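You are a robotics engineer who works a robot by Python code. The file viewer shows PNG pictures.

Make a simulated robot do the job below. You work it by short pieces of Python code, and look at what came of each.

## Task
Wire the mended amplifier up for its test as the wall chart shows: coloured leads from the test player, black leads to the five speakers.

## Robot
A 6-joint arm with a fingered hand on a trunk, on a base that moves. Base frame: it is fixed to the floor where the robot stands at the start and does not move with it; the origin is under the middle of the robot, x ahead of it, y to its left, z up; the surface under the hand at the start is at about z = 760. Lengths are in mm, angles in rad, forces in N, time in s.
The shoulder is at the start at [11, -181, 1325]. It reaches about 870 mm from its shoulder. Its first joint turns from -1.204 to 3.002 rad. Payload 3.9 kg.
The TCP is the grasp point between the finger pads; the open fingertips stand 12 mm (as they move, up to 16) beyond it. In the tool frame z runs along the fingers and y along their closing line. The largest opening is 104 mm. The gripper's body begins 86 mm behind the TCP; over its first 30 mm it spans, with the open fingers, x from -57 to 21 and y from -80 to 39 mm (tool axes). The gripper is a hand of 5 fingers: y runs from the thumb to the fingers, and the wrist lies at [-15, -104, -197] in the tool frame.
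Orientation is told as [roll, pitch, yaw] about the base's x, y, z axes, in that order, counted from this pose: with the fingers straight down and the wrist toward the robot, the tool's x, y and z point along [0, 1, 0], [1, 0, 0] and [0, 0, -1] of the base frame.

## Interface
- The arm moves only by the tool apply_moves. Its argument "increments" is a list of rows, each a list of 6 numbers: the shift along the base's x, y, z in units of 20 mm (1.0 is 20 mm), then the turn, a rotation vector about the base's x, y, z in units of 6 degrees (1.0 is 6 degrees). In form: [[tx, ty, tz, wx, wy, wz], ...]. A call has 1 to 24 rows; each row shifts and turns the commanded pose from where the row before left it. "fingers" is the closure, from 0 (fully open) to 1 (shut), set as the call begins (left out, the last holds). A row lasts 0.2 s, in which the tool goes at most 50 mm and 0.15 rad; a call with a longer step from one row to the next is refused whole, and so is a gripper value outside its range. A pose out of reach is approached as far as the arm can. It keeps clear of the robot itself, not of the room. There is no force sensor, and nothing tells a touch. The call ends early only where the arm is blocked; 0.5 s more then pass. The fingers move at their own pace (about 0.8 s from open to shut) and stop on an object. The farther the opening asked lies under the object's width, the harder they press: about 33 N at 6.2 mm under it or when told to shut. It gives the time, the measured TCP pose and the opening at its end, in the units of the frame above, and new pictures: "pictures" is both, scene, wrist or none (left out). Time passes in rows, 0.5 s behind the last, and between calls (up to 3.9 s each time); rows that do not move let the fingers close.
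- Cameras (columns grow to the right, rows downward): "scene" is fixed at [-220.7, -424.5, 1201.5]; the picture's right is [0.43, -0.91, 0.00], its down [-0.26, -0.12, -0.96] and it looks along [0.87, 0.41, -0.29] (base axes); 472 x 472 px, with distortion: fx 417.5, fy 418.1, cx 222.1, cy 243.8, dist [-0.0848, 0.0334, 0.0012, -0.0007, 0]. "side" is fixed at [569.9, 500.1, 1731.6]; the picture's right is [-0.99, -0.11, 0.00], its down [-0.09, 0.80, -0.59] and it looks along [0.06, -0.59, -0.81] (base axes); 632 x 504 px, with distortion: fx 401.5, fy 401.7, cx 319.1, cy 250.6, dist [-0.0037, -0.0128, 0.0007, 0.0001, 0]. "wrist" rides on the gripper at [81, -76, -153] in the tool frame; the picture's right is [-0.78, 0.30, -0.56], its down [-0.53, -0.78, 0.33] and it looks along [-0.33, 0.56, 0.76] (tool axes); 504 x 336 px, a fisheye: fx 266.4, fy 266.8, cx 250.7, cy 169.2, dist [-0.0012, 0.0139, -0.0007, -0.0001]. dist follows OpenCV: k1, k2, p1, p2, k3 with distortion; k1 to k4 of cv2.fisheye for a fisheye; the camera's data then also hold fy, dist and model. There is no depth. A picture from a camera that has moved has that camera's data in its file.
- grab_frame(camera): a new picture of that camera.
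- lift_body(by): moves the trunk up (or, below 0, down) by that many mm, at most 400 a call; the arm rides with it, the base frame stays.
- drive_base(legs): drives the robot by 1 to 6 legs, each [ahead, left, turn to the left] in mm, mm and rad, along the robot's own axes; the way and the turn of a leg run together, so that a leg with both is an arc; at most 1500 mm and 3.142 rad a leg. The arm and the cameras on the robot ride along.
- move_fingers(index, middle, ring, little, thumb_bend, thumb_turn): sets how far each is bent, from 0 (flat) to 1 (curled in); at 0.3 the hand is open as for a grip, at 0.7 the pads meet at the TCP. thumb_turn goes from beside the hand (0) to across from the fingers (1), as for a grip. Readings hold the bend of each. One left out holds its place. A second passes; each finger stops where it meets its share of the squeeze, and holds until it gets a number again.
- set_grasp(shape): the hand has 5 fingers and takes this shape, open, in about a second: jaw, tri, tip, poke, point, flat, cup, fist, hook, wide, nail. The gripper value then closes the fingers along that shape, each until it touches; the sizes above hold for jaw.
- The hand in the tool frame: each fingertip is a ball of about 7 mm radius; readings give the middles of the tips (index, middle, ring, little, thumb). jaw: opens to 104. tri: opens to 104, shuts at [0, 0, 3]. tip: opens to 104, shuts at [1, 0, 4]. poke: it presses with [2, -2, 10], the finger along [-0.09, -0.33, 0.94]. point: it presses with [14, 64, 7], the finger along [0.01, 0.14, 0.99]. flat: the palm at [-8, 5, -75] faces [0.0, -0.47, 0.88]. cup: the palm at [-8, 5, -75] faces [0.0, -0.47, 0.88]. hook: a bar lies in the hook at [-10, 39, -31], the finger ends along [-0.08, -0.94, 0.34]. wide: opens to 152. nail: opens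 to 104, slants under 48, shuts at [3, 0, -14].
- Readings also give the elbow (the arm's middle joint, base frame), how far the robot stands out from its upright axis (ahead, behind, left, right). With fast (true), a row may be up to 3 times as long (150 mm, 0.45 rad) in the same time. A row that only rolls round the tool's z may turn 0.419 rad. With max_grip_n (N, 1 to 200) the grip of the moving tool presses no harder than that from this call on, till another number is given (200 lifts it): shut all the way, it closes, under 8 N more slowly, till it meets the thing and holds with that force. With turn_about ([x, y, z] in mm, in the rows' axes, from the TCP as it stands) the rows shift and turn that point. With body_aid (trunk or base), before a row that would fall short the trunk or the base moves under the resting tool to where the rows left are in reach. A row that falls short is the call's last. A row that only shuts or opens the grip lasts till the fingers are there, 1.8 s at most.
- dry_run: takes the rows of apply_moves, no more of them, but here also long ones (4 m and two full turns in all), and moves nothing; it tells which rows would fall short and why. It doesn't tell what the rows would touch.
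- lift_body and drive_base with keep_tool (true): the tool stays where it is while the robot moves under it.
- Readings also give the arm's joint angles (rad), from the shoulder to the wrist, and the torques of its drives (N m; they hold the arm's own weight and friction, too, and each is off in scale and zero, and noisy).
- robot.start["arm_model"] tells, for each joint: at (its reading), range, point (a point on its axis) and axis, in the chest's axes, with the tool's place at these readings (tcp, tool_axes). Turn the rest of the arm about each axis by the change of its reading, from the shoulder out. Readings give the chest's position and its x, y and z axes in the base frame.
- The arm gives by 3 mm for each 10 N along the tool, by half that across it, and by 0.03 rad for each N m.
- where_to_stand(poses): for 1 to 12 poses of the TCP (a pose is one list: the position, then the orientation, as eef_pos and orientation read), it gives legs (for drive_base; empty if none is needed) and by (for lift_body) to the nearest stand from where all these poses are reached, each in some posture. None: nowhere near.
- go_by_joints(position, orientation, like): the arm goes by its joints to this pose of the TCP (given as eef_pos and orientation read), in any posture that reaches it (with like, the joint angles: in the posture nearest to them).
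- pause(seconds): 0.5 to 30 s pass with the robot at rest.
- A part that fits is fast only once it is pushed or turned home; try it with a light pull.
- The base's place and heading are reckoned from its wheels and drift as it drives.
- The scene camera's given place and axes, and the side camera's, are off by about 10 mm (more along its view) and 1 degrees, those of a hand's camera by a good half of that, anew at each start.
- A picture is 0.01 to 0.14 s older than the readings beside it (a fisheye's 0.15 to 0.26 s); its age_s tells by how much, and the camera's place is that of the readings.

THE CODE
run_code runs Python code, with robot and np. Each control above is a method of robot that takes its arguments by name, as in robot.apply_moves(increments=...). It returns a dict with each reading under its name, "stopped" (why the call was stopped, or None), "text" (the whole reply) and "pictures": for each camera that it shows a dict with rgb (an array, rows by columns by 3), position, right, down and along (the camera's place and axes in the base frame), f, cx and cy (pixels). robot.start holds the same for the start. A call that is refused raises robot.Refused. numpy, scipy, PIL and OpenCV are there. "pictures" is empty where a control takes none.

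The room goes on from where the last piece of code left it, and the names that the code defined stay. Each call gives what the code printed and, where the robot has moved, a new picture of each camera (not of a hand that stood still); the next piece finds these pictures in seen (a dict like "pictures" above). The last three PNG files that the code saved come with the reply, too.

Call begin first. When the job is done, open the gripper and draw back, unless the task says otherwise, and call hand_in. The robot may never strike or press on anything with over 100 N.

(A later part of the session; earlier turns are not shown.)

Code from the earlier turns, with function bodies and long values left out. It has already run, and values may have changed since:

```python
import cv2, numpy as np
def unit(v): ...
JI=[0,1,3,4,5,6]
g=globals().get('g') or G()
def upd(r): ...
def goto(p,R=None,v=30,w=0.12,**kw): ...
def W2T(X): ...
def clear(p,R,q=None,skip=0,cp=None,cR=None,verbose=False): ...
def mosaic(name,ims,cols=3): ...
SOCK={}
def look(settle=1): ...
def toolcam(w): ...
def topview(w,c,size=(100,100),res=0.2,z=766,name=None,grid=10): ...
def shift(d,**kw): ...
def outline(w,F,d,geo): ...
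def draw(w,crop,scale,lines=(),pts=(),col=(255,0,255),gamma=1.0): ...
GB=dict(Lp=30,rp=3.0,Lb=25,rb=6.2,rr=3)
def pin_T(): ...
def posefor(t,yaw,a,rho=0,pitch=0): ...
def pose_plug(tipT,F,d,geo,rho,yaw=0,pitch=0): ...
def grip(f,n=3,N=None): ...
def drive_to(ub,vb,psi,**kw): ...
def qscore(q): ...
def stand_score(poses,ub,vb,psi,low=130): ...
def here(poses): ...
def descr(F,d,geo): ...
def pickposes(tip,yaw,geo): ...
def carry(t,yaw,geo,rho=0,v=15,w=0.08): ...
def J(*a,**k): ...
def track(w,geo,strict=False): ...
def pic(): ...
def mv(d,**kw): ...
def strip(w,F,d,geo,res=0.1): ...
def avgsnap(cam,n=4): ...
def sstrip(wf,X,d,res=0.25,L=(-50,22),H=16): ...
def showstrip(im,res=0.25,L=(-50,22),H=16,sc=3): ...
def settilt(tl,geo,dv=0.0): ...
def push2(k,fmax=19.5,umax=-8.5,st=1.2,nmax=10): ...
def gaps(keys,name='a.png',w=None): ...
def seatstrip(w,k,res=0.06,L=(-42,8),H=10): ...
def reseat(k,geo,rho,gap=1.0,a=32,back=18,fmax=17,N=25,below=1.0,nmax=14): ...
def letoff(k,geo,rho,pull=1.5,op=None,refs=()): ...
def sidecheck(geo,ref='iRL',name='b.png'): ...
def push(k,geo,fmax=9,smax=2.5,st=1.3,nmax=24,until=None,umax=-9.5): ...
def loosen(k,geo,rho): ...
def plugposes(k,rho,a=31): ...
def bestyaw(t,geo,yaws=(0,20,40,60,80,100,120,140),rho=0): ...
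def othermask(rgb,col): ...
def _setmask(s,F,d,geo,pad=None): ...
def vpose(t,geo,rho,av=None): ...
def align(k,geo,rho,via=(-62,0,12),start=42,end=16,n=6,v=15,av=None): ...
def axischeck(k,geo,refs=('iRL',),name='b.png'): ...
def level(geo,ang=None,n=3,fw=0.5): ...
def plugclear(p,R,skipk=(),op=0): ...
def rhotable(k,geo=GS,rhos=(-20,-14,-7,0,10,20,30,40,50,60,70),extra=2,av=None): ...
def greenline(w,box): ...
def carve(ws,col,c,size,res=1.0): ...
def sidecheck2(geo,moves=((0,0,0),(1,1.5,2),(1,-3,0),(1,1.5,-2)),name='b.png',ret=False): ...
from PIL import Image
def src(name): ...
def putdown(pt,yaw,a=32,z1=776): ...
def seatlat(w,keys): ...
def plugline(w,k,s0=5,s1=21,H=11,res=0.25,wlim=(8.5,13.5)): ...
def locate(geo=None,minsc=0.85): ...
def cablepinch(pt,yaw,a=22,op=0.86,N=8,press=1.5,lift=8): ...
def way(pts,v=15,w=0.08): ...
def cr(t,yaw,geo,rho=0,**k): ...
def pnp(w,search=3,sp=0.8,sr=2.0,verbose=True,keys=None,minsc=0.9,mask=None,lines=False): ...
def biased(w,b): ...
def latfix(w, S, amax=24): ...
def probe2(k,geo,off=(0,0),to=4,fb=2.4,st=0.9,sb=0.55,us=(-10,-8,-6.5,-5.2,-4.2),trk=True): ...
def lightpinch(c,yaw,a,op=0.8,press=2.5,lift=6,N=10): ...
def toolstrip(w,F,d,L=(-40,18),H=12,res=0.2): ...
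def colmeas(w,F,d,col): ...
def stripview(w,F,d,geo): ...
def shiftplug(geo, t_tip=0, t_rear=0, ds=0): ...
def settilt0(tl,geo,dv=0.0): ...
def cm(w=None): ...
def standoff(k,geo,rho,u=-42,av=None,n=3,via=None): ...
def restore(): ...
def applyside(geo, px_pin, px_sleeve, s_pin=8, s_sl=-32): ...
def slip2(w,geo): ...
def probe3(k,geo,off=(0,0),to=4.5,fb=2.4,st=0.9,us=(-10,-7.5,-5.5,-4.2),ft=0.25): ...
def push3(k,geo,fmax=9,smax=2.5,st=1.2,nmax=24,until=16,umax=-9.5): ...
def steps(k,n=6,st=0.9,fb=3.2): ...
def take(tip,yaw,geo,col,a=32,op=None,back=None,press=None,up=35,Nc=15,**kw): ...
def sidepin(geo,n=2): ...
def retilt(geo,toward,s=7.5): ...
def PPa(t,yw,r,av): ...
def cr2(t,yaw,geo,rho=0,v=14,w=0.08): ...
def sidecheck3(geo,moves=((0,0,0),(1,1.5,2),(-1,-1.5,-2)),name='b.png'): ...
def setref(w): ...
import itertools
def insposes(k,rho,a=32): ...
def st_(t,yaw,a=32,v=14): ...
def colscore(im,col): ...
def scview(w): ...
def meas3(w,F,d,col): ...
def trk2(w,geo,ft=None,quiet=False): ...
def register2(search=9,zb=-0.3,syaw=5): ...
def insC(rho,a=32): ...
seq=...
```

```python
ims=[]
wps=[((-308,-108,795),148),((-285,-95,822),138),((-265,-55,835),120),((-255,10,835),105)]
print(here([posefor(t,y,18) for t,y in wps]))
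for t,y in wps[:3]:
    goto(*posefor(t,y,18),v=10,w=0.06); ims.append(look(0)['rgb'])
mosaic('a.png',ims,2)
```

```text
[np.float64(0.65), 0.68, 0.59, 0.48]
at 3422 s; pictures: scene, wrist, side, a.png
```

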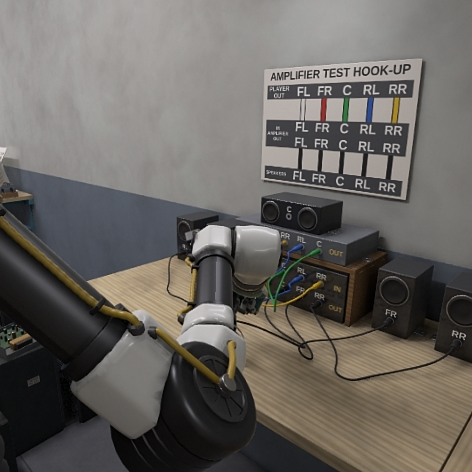

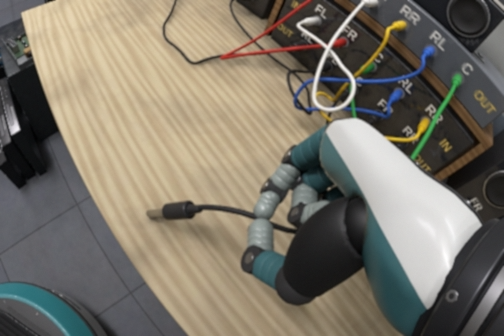

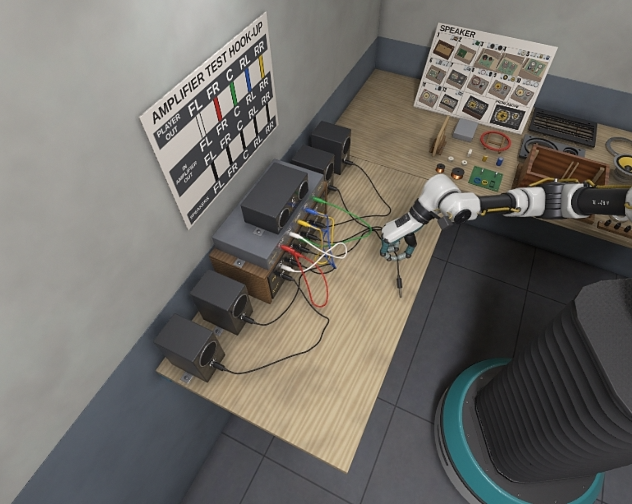

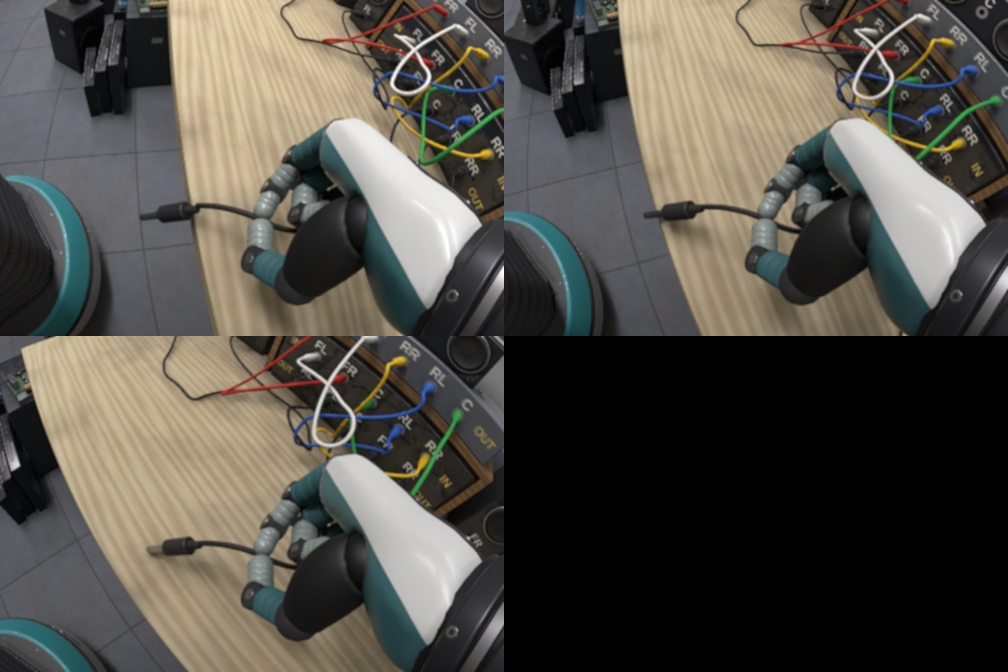

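```python
ims=[]
wps=[((-262,20,830),108),((-260,90,828),102),((-256,150,826),100)]
print(here([posefor(t,y,18) for t,y in wps]+[posefor((-245,105,772),100,18)]))
for t,y in wps:
    goto(*posefor(t,y,18),v=12,w=0.06); ims.append(look(0)['rgb'])
mosaic('a.png',ims,2)
```

```text
[0.45, 0.24, 0.12, 0.21]
at 3428 s; pictures: scene, wrist, side, a.png
```

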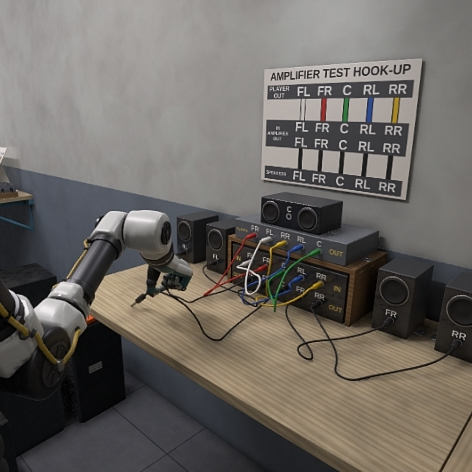

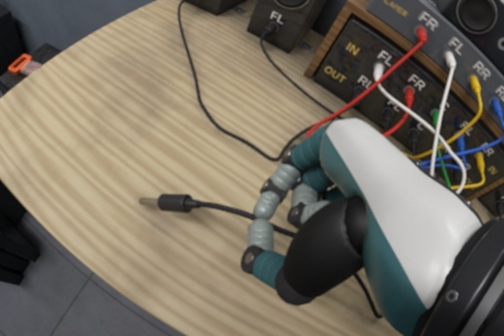

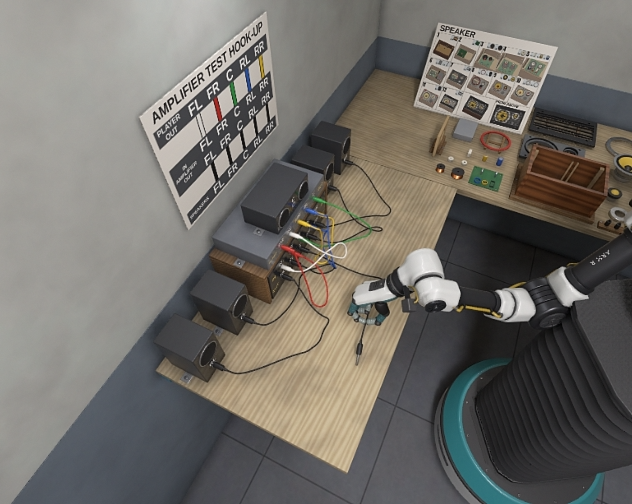

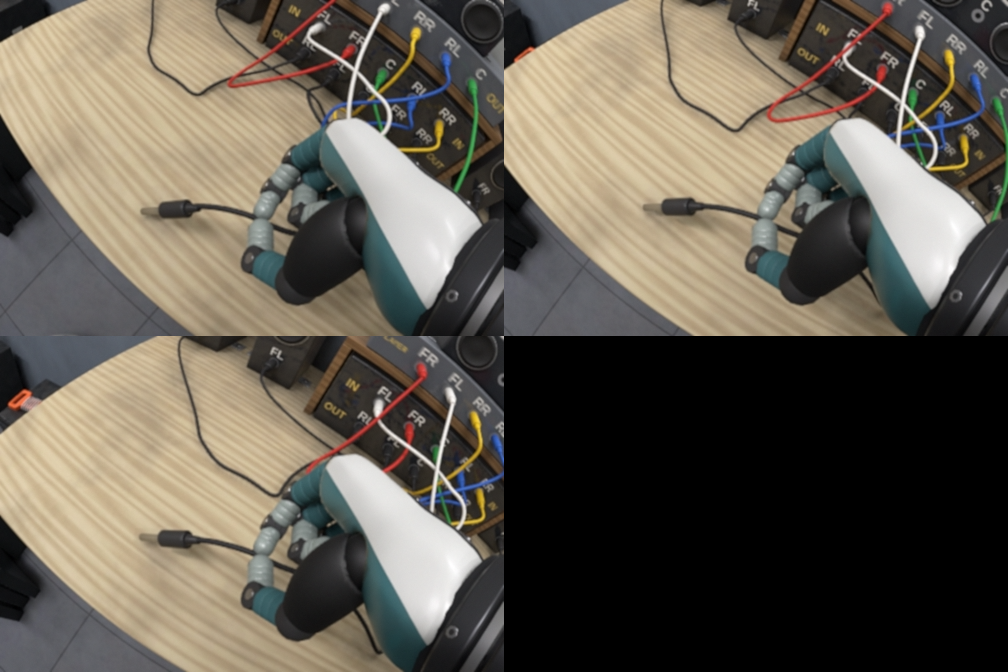

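```python
for t,y in [((-258,146,806),100),((-256,130,788),100),((-254,108,773),98),((-254,106,768.5),98)]:
    goto(*posefor(t,y,18),v=7,w=0.06)
grip(0.81,4,8); shift((0,0,50),n=5); goto(*posefor((-258,115,825),95,26),v=12)
upd(robot.pause(seconds=4)); w=look(1)
topview(w,(-255,160),(200,160),0.22,z=766,name='a.png',grid=10)
```

```text
at 3442 s; pictures: scene, wrist, side, a.png
```

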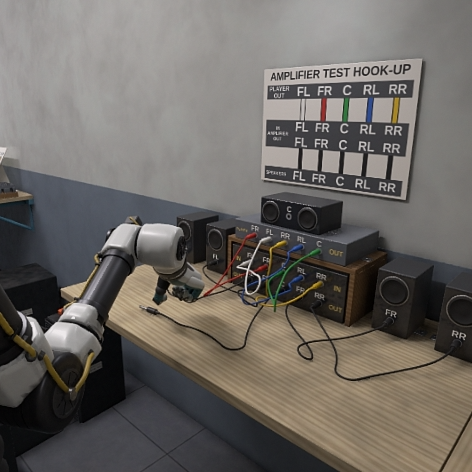

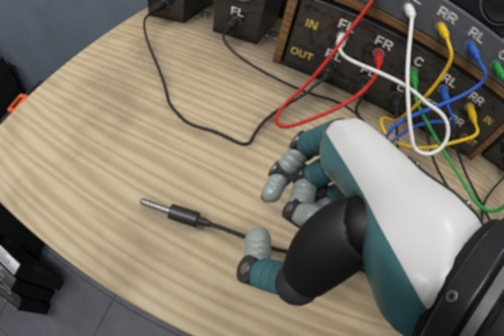

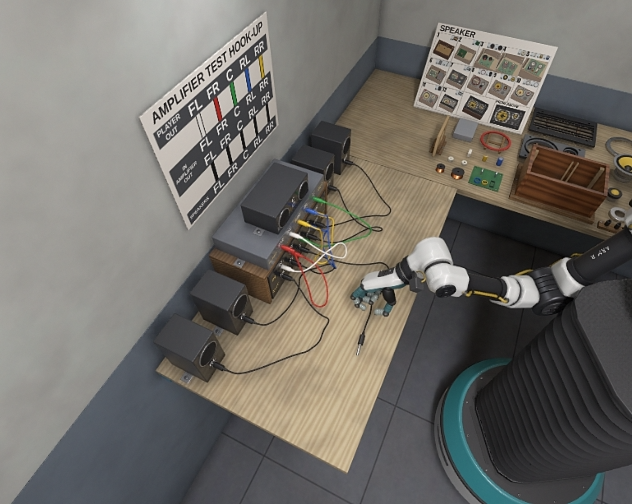

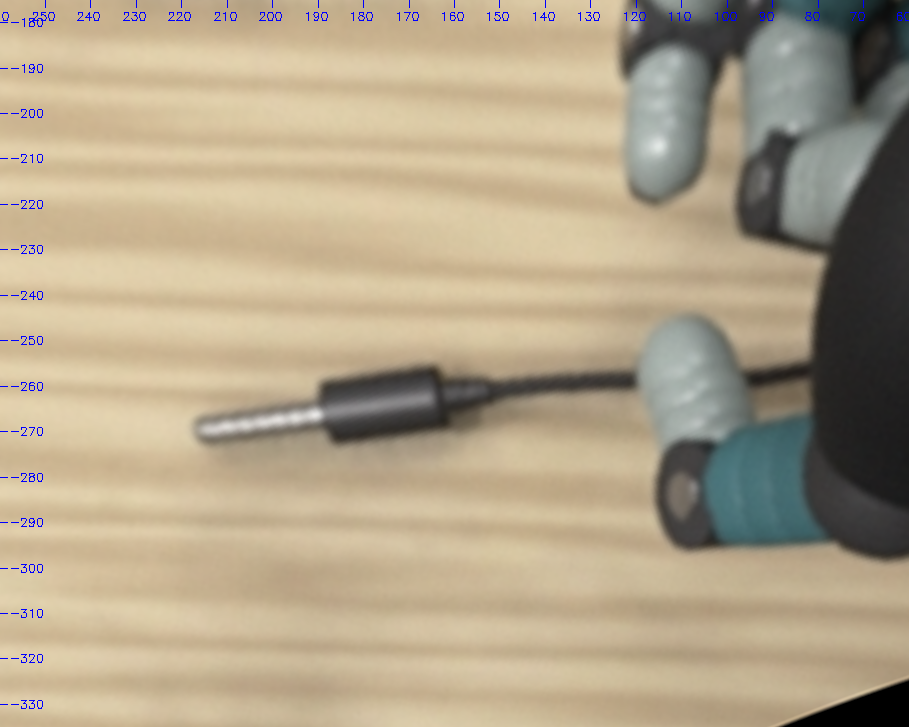

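```python
pb=pickposes((-270,217),98.5,GB); res=[]
for low in (130,60):
  for st in itertools.product((-750,-775,-800),(160,200,240),(17,22,27)):
    s=[stand_score(pb,*st,low),stand_score(insC(-8),*st,low),stand_score([posefor((-255,170,880),70,32),posefor((-240,100,960),40,32),posefor((-180,30,990),15,32)],*st,low)]
    res.append((round(min(s),2),np.round(s,2).tolist(),st,low))
res.sort(reverse=True)
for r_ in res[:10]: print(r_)
print(src('chest_at'))
```

```text
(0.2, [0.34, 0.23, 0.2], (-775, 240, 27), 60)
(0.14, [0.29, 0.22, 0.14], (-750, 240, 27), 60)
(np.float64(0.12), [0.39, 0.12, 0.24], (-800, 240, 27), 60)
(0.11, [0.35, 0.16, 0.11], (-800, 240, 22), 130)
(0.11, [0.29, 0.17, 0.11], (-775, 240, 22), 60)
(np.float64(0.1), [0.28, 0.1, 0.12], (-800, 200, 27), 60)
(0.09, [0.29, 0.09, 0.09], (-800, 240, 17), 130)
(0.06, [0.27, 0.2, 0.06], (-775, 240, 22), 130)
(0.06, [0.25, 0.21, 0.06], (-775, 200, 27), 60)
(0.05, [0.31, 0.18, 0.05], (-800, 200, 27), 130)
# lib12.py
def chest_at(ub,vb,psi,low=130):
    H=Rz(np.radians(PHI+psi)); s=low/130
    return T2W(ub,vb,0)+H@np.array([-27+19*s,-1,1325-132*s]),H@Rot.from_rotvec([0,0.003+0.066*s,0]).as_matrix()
at 3442 s; pictures: none, as the robot has not moved
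```

```python
hp=posefor((-262,130,900),68,30); print(here([hp]),[round(stand_score([hp],*s),2) for s in [(-815,120,31),(-775,240,31),(-775,240,27)]])
J(*hp)
r=drive_to(-775,240,27,keep_tool=True); print(pin_T().round(0), g.r['stopped'], r['text'][:120])
r=upd(robot.lift_body(by=70,keep_tool=True)); print(pin_T().round(0), g.r['trunk travel left (down, up)'],g.q[JI].round(2))
```

```text
[-0.02] [0.12, -9, 0.08]
base [-795.5  194.7   30.5]
[-262.  130.  895.] None time: 3448.1
eef_pos: [513.1, 49.4, 881.7]
orientation: [0.513, 0.003, -0.688]
opening: 19.9
shape: nail
bend: [0.72, 0.
[-262.  130.  896.] [-368.0, 89.0] [-0.2   0.39  2.14 -0.   -1.19  1.3 ]
at 3450 s; pictures: scene, wrist, side
```

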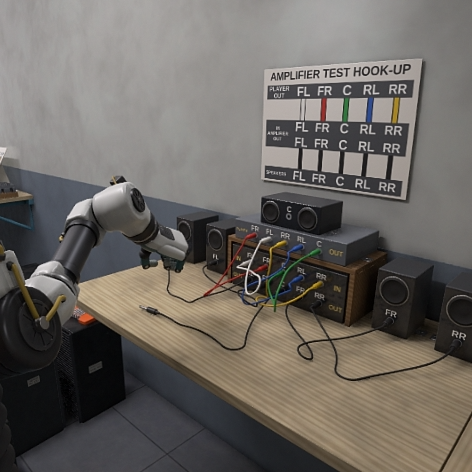

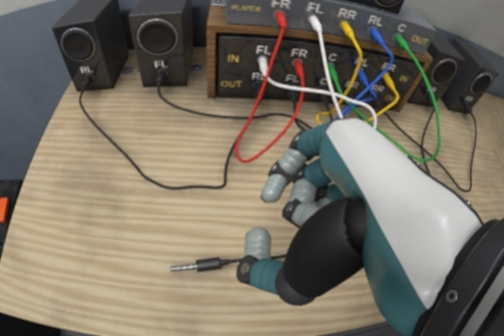

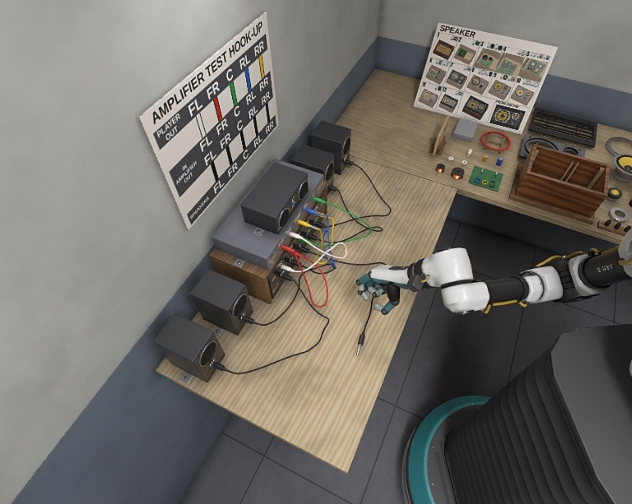

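```python
r=drive_to(-775,240,27,keep_tool=True); print(pin_T().round(0))
hp=posefor((-225,70,975),42,30); print(here([hp])); J(*hp); look(2); register2(search=12)
print(here(pickposes((-270,217),98.5,GB)),here(insC(-8)),here(insC(0)),here(insC(-16)))
Image.fromarray(cv2.resize(look(0)['rgb'],None,fx=2,fy=2,interpolation=cv2.INTER_CUBIC)).save('a.png')
```

```text
base [-774.4  240.8   27.4]
[-263.  130.  896.]
[0.23]
['sC'] d(uvz) [ 3.5  0.5 -0.3] rot [-0. -0.  0.] res 0.0
['sC'] d(uvz) [ 0.   0.1 -0.3] rot [-0. -0.  0.] res 0.0
frame -19.13 [ 711.  -162.1    0.1] base [-770.9  241.3   27.4]
[0.44, 0.33] [0.26, np.float64(0.39), np.float64(0.23)] [0.22, 0.39, np.float64(0.27)] [0.31, np.float64(0.35), np.float64(0.19)]
at 3456 s; pictures: scene, wrist, side, a.png
```

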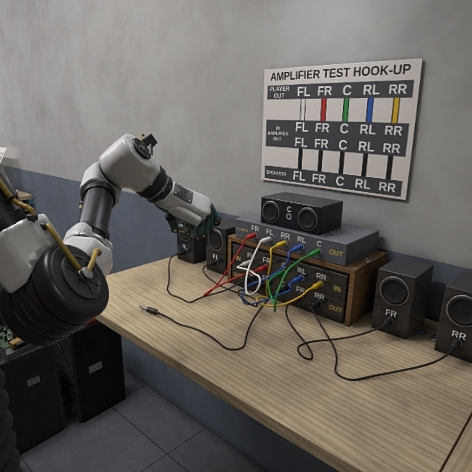

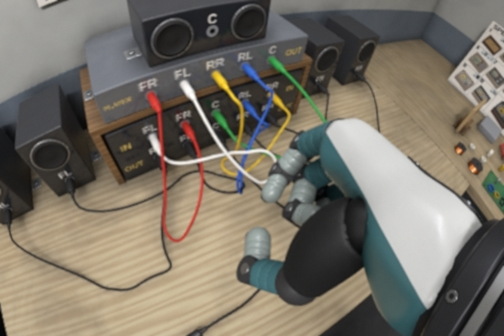

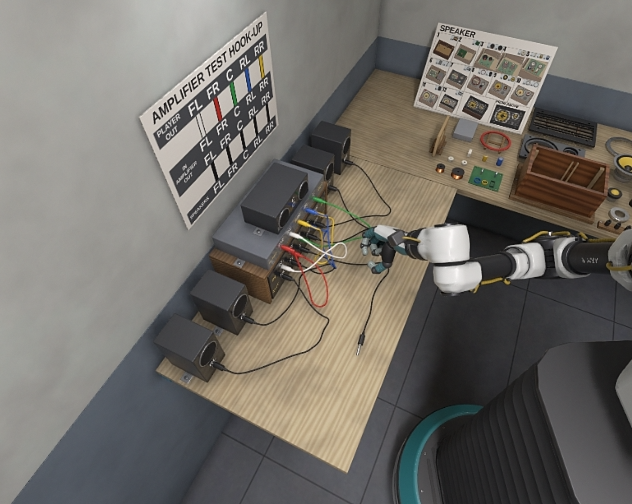

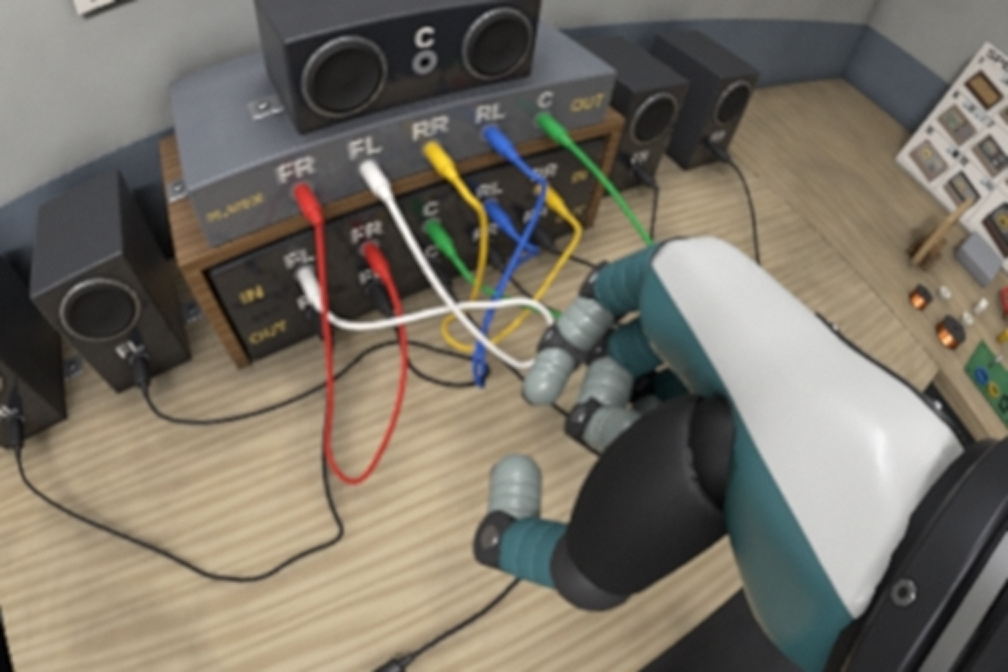

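```python
J(*posefor((-262,150,900),70,32))
ok=take((-269,217),98.5,GB,'black'); print(ok)
```

```text
coarse 0.55 plug tip [-267.6  214.4] yaw 98.4 moved [-0.6 -0.1] -0.1
plug tip [-269.6  215.1] yaw 98.6 moved [-2.   0.8] 0.1
tilt 32 tips above table 7.0 rings 0 [-1.1 -0.3  6.5]
tips [4.4, 12.4, -16.0] [4.5, -11.7, -15.6]
table tip [40.8  0.6  8.3] F [15.1 -0.1 -7.3] tilt 31.3 side 1.5 rms 1.09 grip at 13.5, axis below 1.8
lift  tip [40.5 -0.3  8.3] F [14.8 -0.6 -7.3] tilt 31.3 side 0.6 rms 1.10 tips [  3.1  11.7 -13.7] [  3.  -12.8 -16.8]
opening 10.9 10.5 tip [40.8 -0.2  8.2] F [15.1 -0.6 -7.3] tilt 31.0 side 0.6 rms 1.09
True
at 3478 s; pictures: scene, wrist, side, a.png
```

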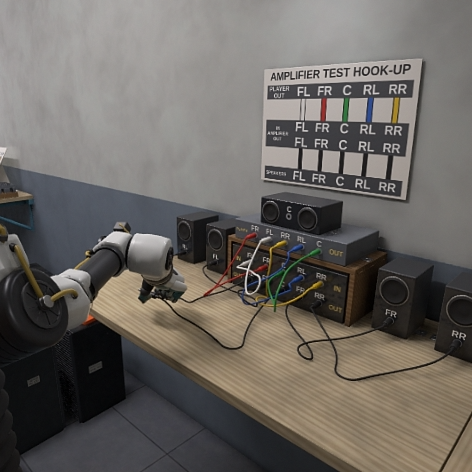

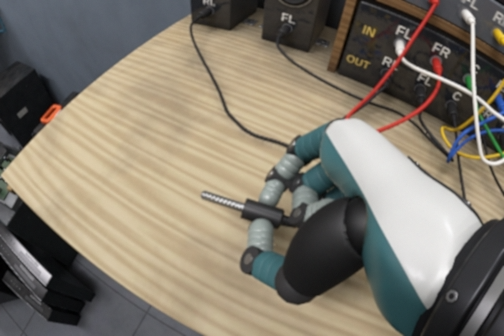

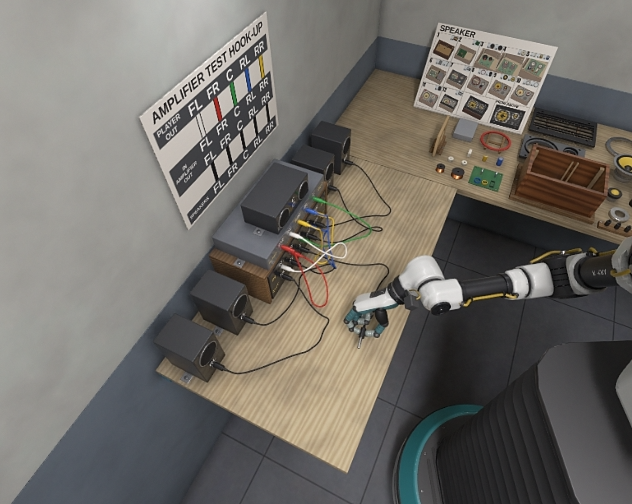

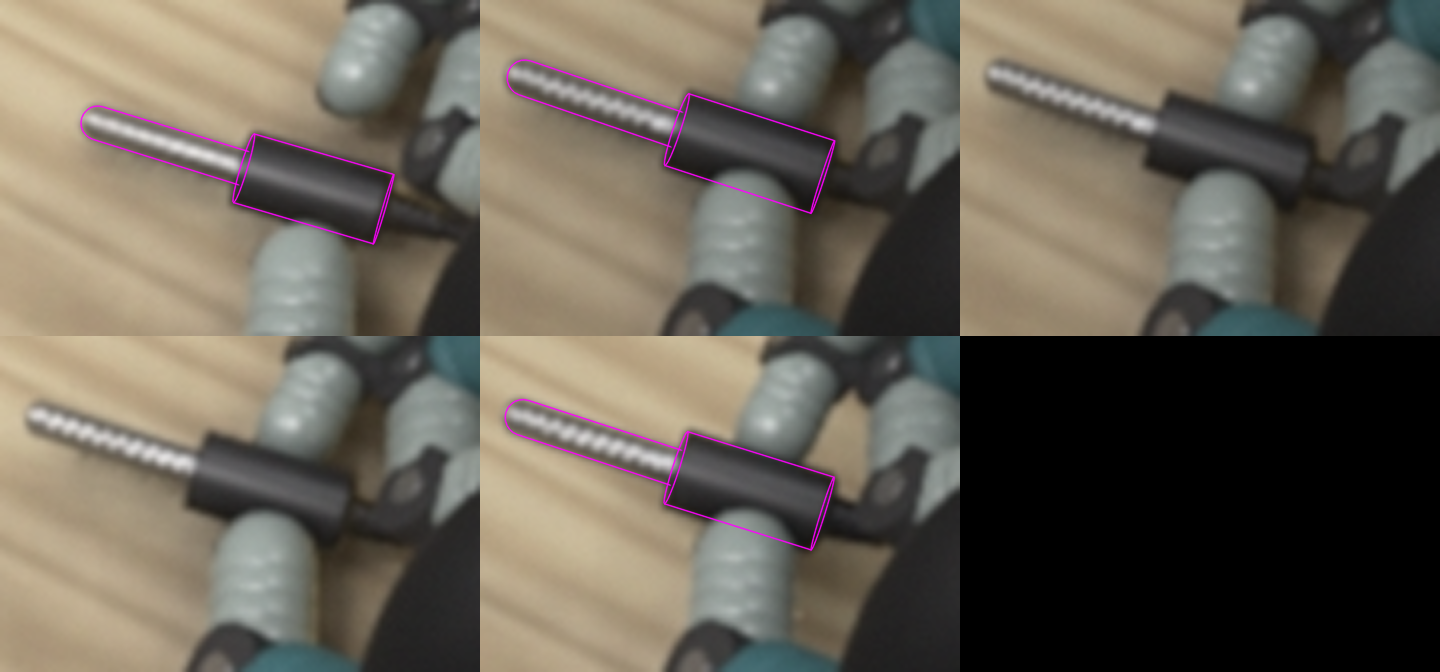

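```python
wps=[((-250,195,870),78,0),((-215,125,940),50,0),((-150,55,988),24,0),((-85,15,990),6,-4)]
print(here([pose_plug(np.array(t,float),g.F,g.d,GB,r_,y) for t,y,r_ in wps])); ims=[]
for t,y,r_ in wps:
    carry(t,y,GB,rho=r_); ims.append(draw(g.w,(175,160,335,260),4,outline(toolcam(g.w),g.F,g.d,GB))); print('  open',g.r['opening'])
mosaic('a.png',ims,2)
```

```text
[0.36, 0.23, 0.26, 0.23]
carry tip [40.9 -0.3  8.1] F [15.1 -0.5 -7.3] tilt 30.9 side 0.5 rms 1.05
  open 10.5
carry tip [40.7  0.2  8.1] F [15.  -0.3 -7.4] tilt 31.1 side 0.9 rms 2.21
  open 10.5
carry tip [41.   0.7  8.3] F [15.3 -0.1 -7.2] tilt 31.1 side 1.6 rms 3.16
  open 10.5
carry tip [40.6  1.2  8.1] F [15.  -0.  -7.4] tilt 31.1 side 2.4 rms 1.45
  open 10.5
at 3487 s; pictures: scene, wrist, side, a.png
```

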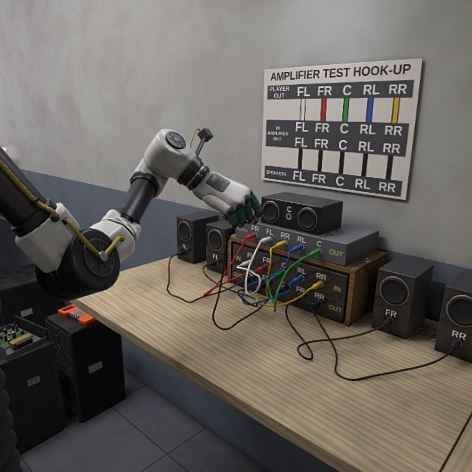

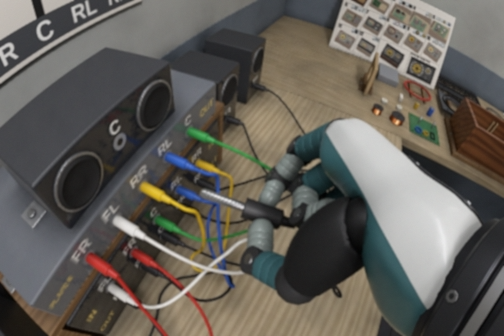

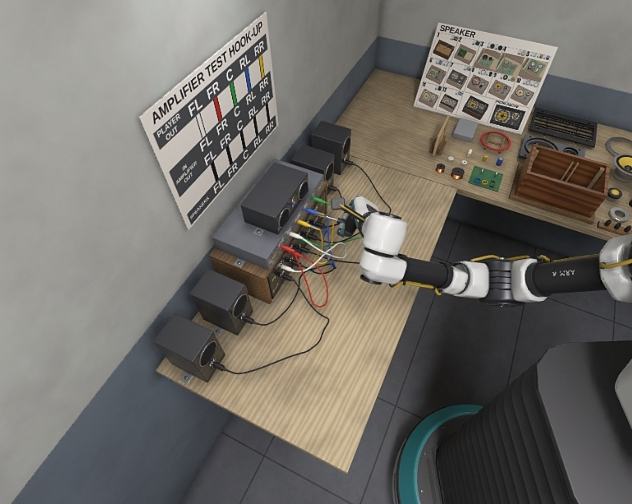

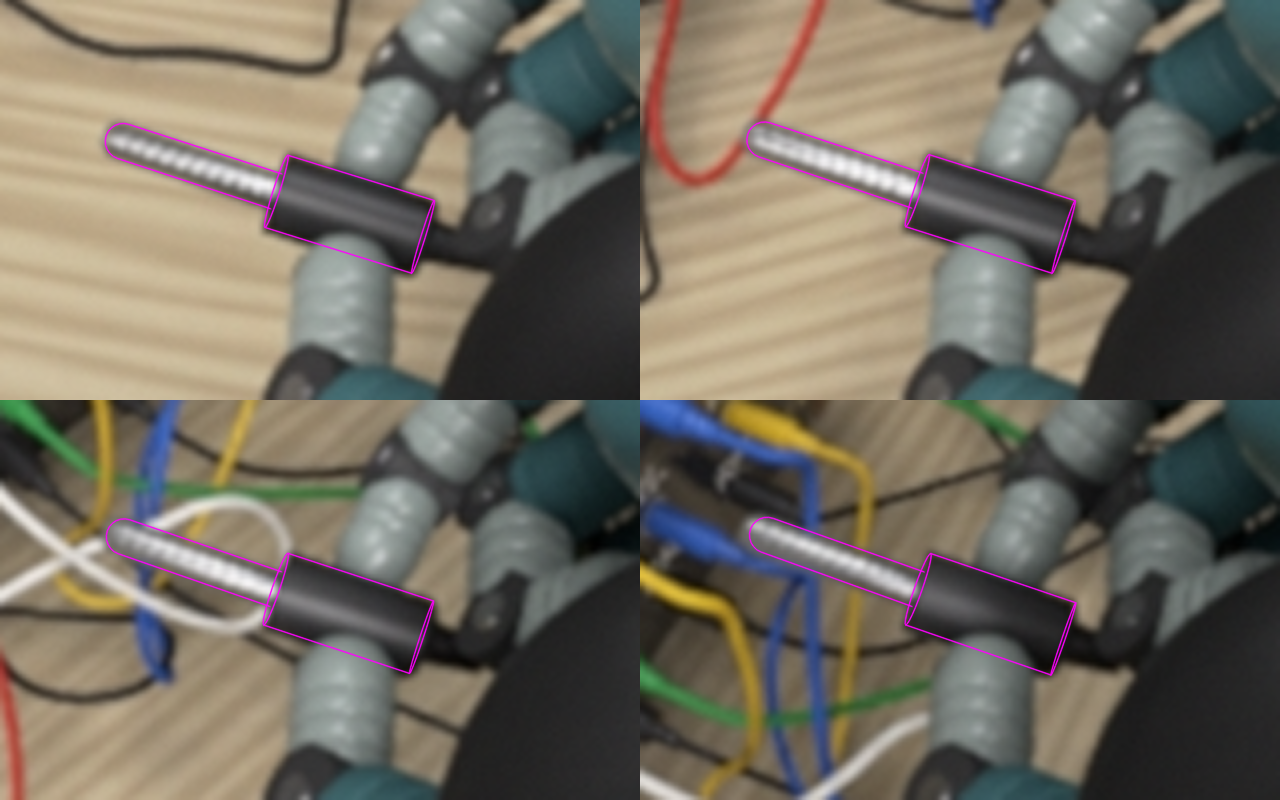

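```python
k='sC'; print([here([pose_plug(np.array((-70,10,982.)),g.F,g.d,GB,r_,y)]) for r_,y in ((20,8),(20,16),(15,12),(25,20))])
def sideB(moves=((0,0,0),(1,1.5,2),(-1,-1.5,-2))):
    L=(-45,GB['Lp']+8); ims=[]
    for m in moves:
        if any(m): mv(m)
        w=locate(GB); track(g.w,GB); wf=avgsnap('side',2); X=w['p']+w['R']@g.F; d=w['R']@g.d; im,e2=sstrip(wf,X,d,L=L,H=12); ims.append(im)
    g.gain=-e2@unit(X-w['position']); print('gain %.2f'%g.gain,'rings',w['nr'],'bias',g.bias.round(1),descr(g.F,g.d,GB),latfix(w,SOCK['sC'],amax=30))
    Image.fromarray(showstrip(np.mean(ims,0),L=L)).save('b.png')
carry((-70,10,982),16,GB,rho=18); sideB()
mosaic('a.png',[draw(g.w,(175,160,335,260),5,outline(toolcam(g.w),g.F,g.d,GB))],1)
```

```text
[[0.3], [0.42], [0.32], [0.56]]
carry tip [40.9  3.5  8.4] F [15.4  0.8 -7.1] tilt 31.3 side 5.2 rms 2.32
gain 0.54 rings 1 bias [-1.   0.9 -1.1] tip [41.8  1.8  8.8] F [16.2  0.2 -6.7] tilt 31.1 side 3.0 rms 2.13 (array([-0.  ,  0.25, -0.02]), ['pC', 'pRL', 'pRR', 'pFR'])
at 3491 s; pictures: scene, wrist, side, b.png, a.png
```

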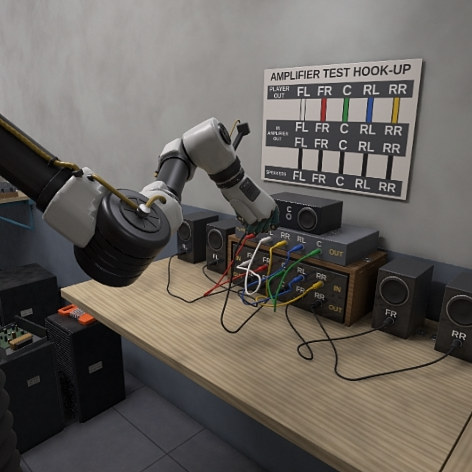

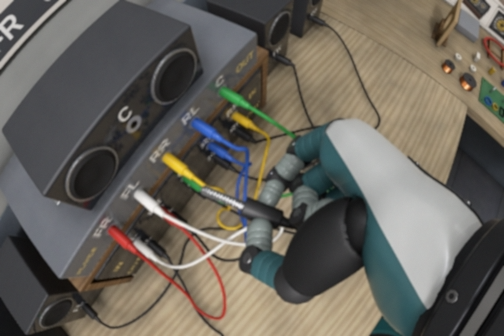

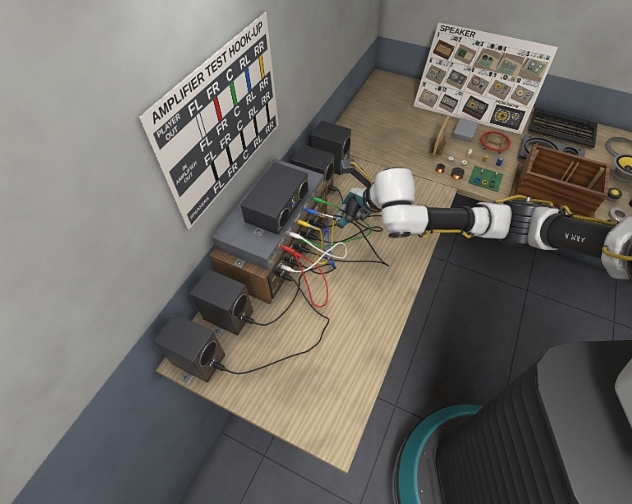

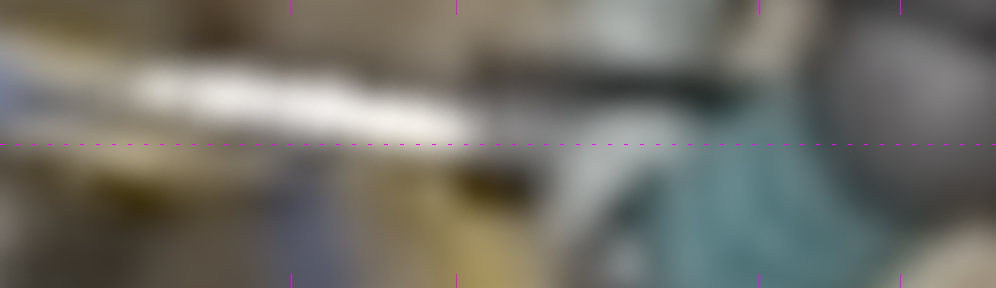

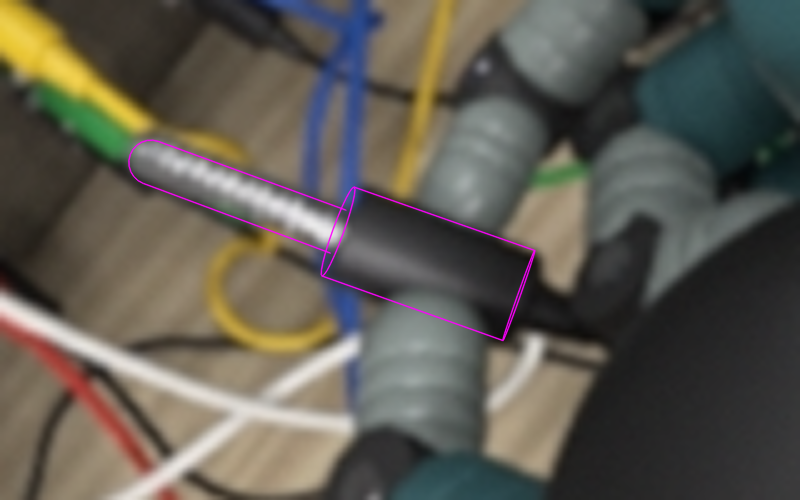

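```python
print(src('settilt0')); print(src('track')); print(src('stripview'))
def bigstrip(w):
    im,ss,ts,e,rv=toolstrip(w,g.F,g.d,L=(-40,38),H=12,res=0.08); o=np.clip(255*(im/255.)**0.75,0,255).astype(np.uint8).copy()
    X=lambda s:int((38-s)/0.08); Y=lambda t:int((12-t)/0.08)
    cv2.rectangle(o,(X(GB['Lp']),Y(3)),(X(0),Y(-3)),(255,0,255),1); cv2.rectangle(o,(X(0),Y(6.2)),(X(-25),Y(-6.2)),(255,0,255),1); return o
i0=bigstrip(g.w); mv((-45,-35,0),n=5); w=look(1); i1=bigstrip(w)
mosaic('a.png',[i0,i1],1)
wl=locate(GB); wf=avgsnap('side',3); X=wl['p']+wl['R']@g.F; d=wl['R']@g.d; L=(-45,38); im,e2=sstrip(wf,X,d,L=L,H=12); Image.fromarray(showstrip(im,L=L)).save('b.png'); print(-e2@unit(X-wl['position']),g.bias.round(1),g.r['opening'])
```

```text
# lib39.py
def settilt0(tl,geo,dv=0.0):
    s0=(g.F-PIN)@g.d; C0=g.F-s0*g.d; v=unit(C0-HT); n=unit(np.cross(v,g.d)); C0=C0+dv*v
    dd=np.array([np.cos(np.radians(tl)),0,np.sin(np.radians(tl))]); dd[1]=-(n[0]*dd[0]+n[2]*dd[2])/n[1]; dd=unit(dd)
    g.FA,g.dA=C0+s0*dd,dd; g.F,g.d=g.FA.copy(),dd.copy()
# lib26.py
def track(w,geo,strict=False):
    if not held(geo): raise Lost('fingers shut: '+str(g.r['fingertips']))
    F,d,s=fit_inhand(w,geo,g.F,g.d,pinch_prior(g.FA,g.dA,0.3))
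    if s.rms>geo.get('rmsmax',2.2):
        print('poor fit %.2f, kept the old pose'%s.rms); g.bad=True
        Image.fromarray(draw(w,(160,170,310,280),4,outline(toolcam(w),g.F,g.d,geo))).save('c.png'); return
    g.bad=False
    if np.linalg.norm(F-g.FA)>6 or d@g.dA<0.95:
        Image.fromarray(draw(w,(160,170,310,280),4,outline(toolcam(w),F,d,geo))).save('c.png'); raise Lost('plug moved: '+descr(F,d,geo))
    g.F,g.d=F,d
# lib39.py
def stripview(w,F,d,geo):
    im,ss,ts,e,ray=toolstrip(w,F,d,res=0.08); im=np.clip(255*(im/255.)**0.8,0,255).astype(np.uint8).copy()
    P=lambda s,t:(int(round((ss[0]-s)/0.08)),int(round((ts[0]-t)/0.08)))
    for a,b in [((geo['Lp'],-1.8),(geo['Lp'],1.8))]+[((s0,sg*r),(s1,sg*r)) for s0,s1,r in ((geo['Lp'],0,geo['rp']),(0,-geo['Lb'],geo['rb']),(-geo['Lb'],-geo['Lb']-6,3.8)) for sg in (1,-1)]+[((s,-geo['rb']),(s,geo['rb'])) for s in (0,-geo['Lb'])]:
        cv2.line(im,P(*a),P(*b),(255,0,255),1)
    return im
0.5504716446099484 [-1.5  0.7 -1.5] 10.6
at 3494 s; pictures: scene, wrist, side, a.png, b.png
```

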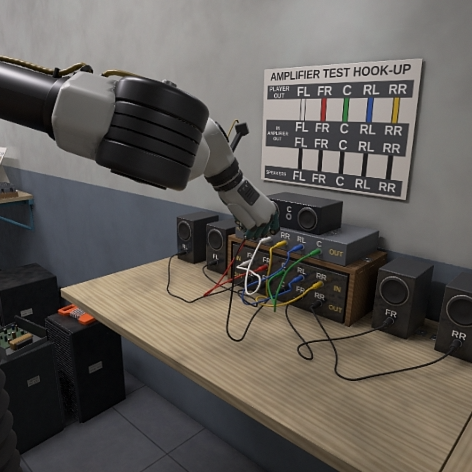

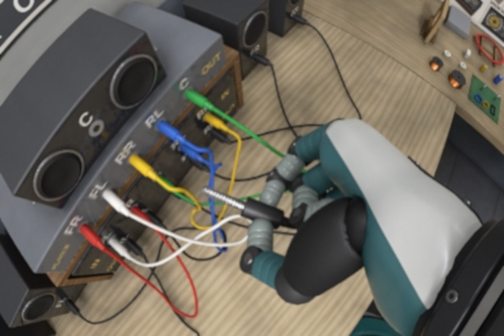

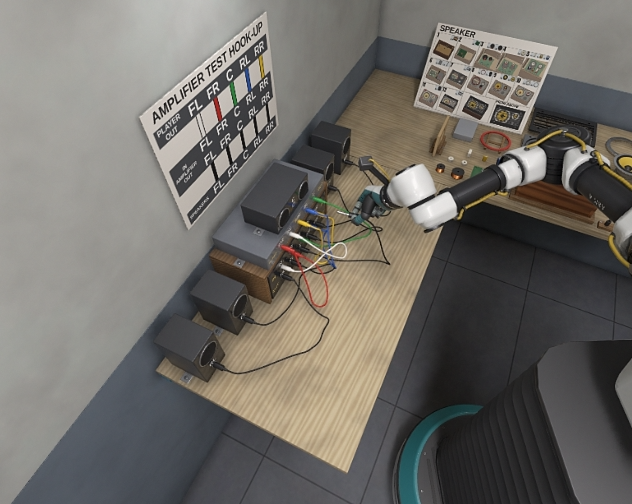

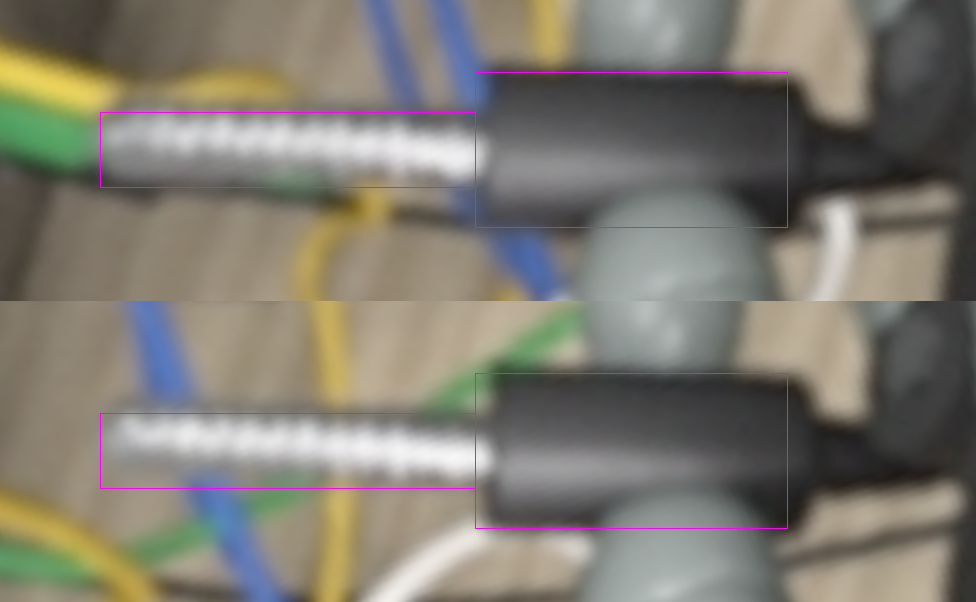

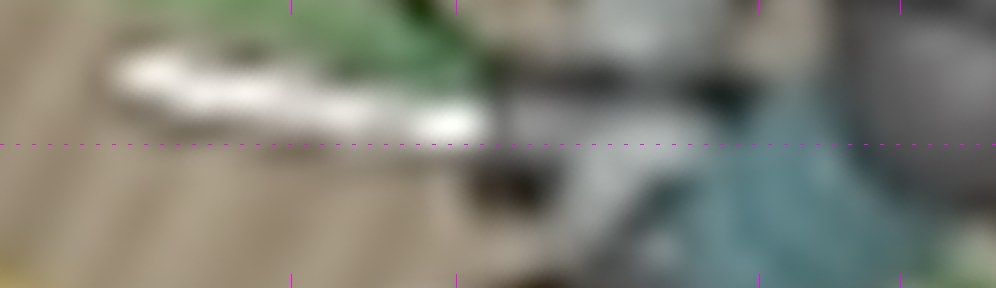

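```python
print(g.q[JI].round(2),qscore(g.q),W2T(np.array(g.r['elbow'])).round(0),clear(g.p,g.R,g.q))
shiftplug(GB,1.0,-0.7,-1.3); print(descr(g.F,g.d,GB))
def sv():
    X=wl['p']+wl['R']@g.F; d=wl['R']@g.d; im,e2=sstrip(wf,X,d,L=L,H=12); g.gain=-e2@unit(X-wl['position']); return showstrip(im,L=L)
s0=sv(); F0,d0=g.F.copy(),g.d.copy(); outs=[s0]
for tl,dv in ((22,0),(18,0)):
    g.F,g.d=F0.copy(),d0.copy(); settilt0(tl,GB,dv); outs.append(sv()); print(descr(g.F,g.d,GB))
g.F,g.d=F0.copy(),d0.copy(); g.FA,g.dA=F0.copy(),d0.copy()
mosaic('b.png',outs,1); Image.fromarray(bigstrip(w)).save('a.png')
```

```text
[-0.26  1.34  2.    0.65 -1.27  2.55] 0.42396999999999996 [-520. -194. 1181.] (131.3, 'player', 4)
tip [40.6  2.9  8.2] F [15.   0.4 -7.2] tilt 31.1 side 4.8 rms 2.13
tip [43.9 -0.5  2. ] F [16.1 -0.7 -9.2] tilt 22.0 side 0.4 rms 2.13
tip [44.9 -2.  -0.9] F [ 16.4  -1.2 -10.2] tilt 18.0 side -1.5 rms 2.13
at 3494 s; pictures: b.png, a.png
```

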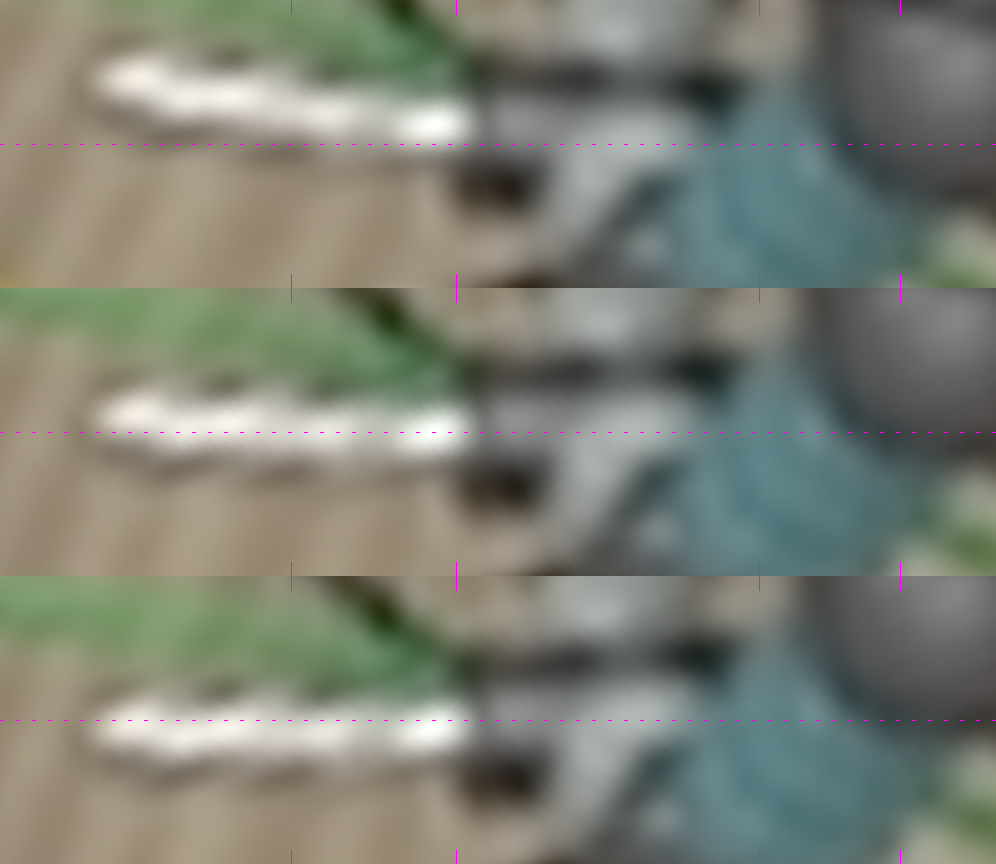

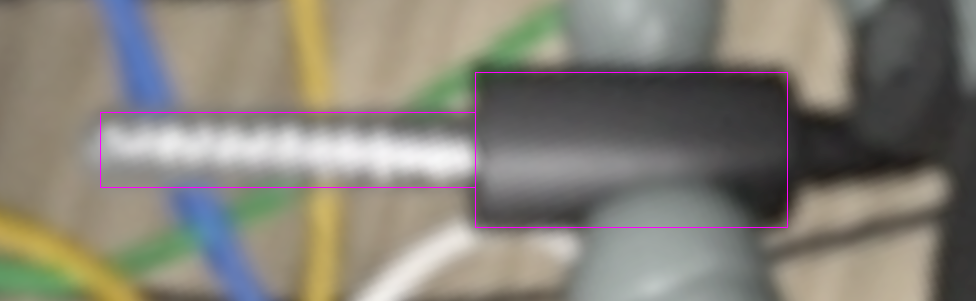

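```python
settilt0(21,GB,0); SIDE0=np.degrees(np.arcsin(g.d[1])); print(descr(g.F,g.d,GB))
def fixside(fr=1.0):
    F0,d0=g.F.copy(),g.d.copy(); t0=np.degrees(np.arctan2(d0[2],d0[0])); s0=np.degrees(np.arcsin(d0[1]))
    settilt0(t0-fr*(s0-SIDE0)*2.07,GB,0); print('   fix',descr(g.F,g.d,GB))
for av in (None,24,27): rhotable(k,GB,rhos=(-10,0,10),av=av,extra=0)
J(*vpose(SOCK[k]+[-75,0,6],GB,8,23),v=12,w=0.07); w=look(0); track(w,GB); print(descr(g.F,g.d,GB)); i0=bigstrip(w)
J(*vpose(SOCK[k]+[-45,0,2],GB,0,23),v=12,w=0.07); w=look(0); track(w,GB); print(descr(g.F,g.d,GB)); i1=bigstrip(w)
mosaic('a.png',[i0,i1],1); print(g.q[JI].round(2))
```

```text
tip [44.2 -0.9  1.3] F [16.2 -0.9 -9.5] tilt 21.0 side -0.1 rms 2.13
sC -10:0.12/spk19/pFL45 0:0.17/spk18/pRR51 10:0.21/spk15/pRR48
sC -10:0.15/spk20/pFL43 0:0.20/spk19/pRR48 10:0.24/spk17/pRR45
sC -10:0.18/spk22/pFL41 0:0.23/spk20/pRR46 10:0.26/spk19/pRL43
tip [44.3 -2.   1.3] F [16.3 -1.1 -9.5] tilt 21.0 side -1.6 rms 1.73
tip [44.3 -2.   1.2] F [16.3 -1.1 -9.5] tilt 21.0 side -1.8 rms 1.76
[ 0.58  0.42  1.34 -0.39 -1.78  1.89]
at 3499 s; pictures: scene, wrist, side, a.png
```

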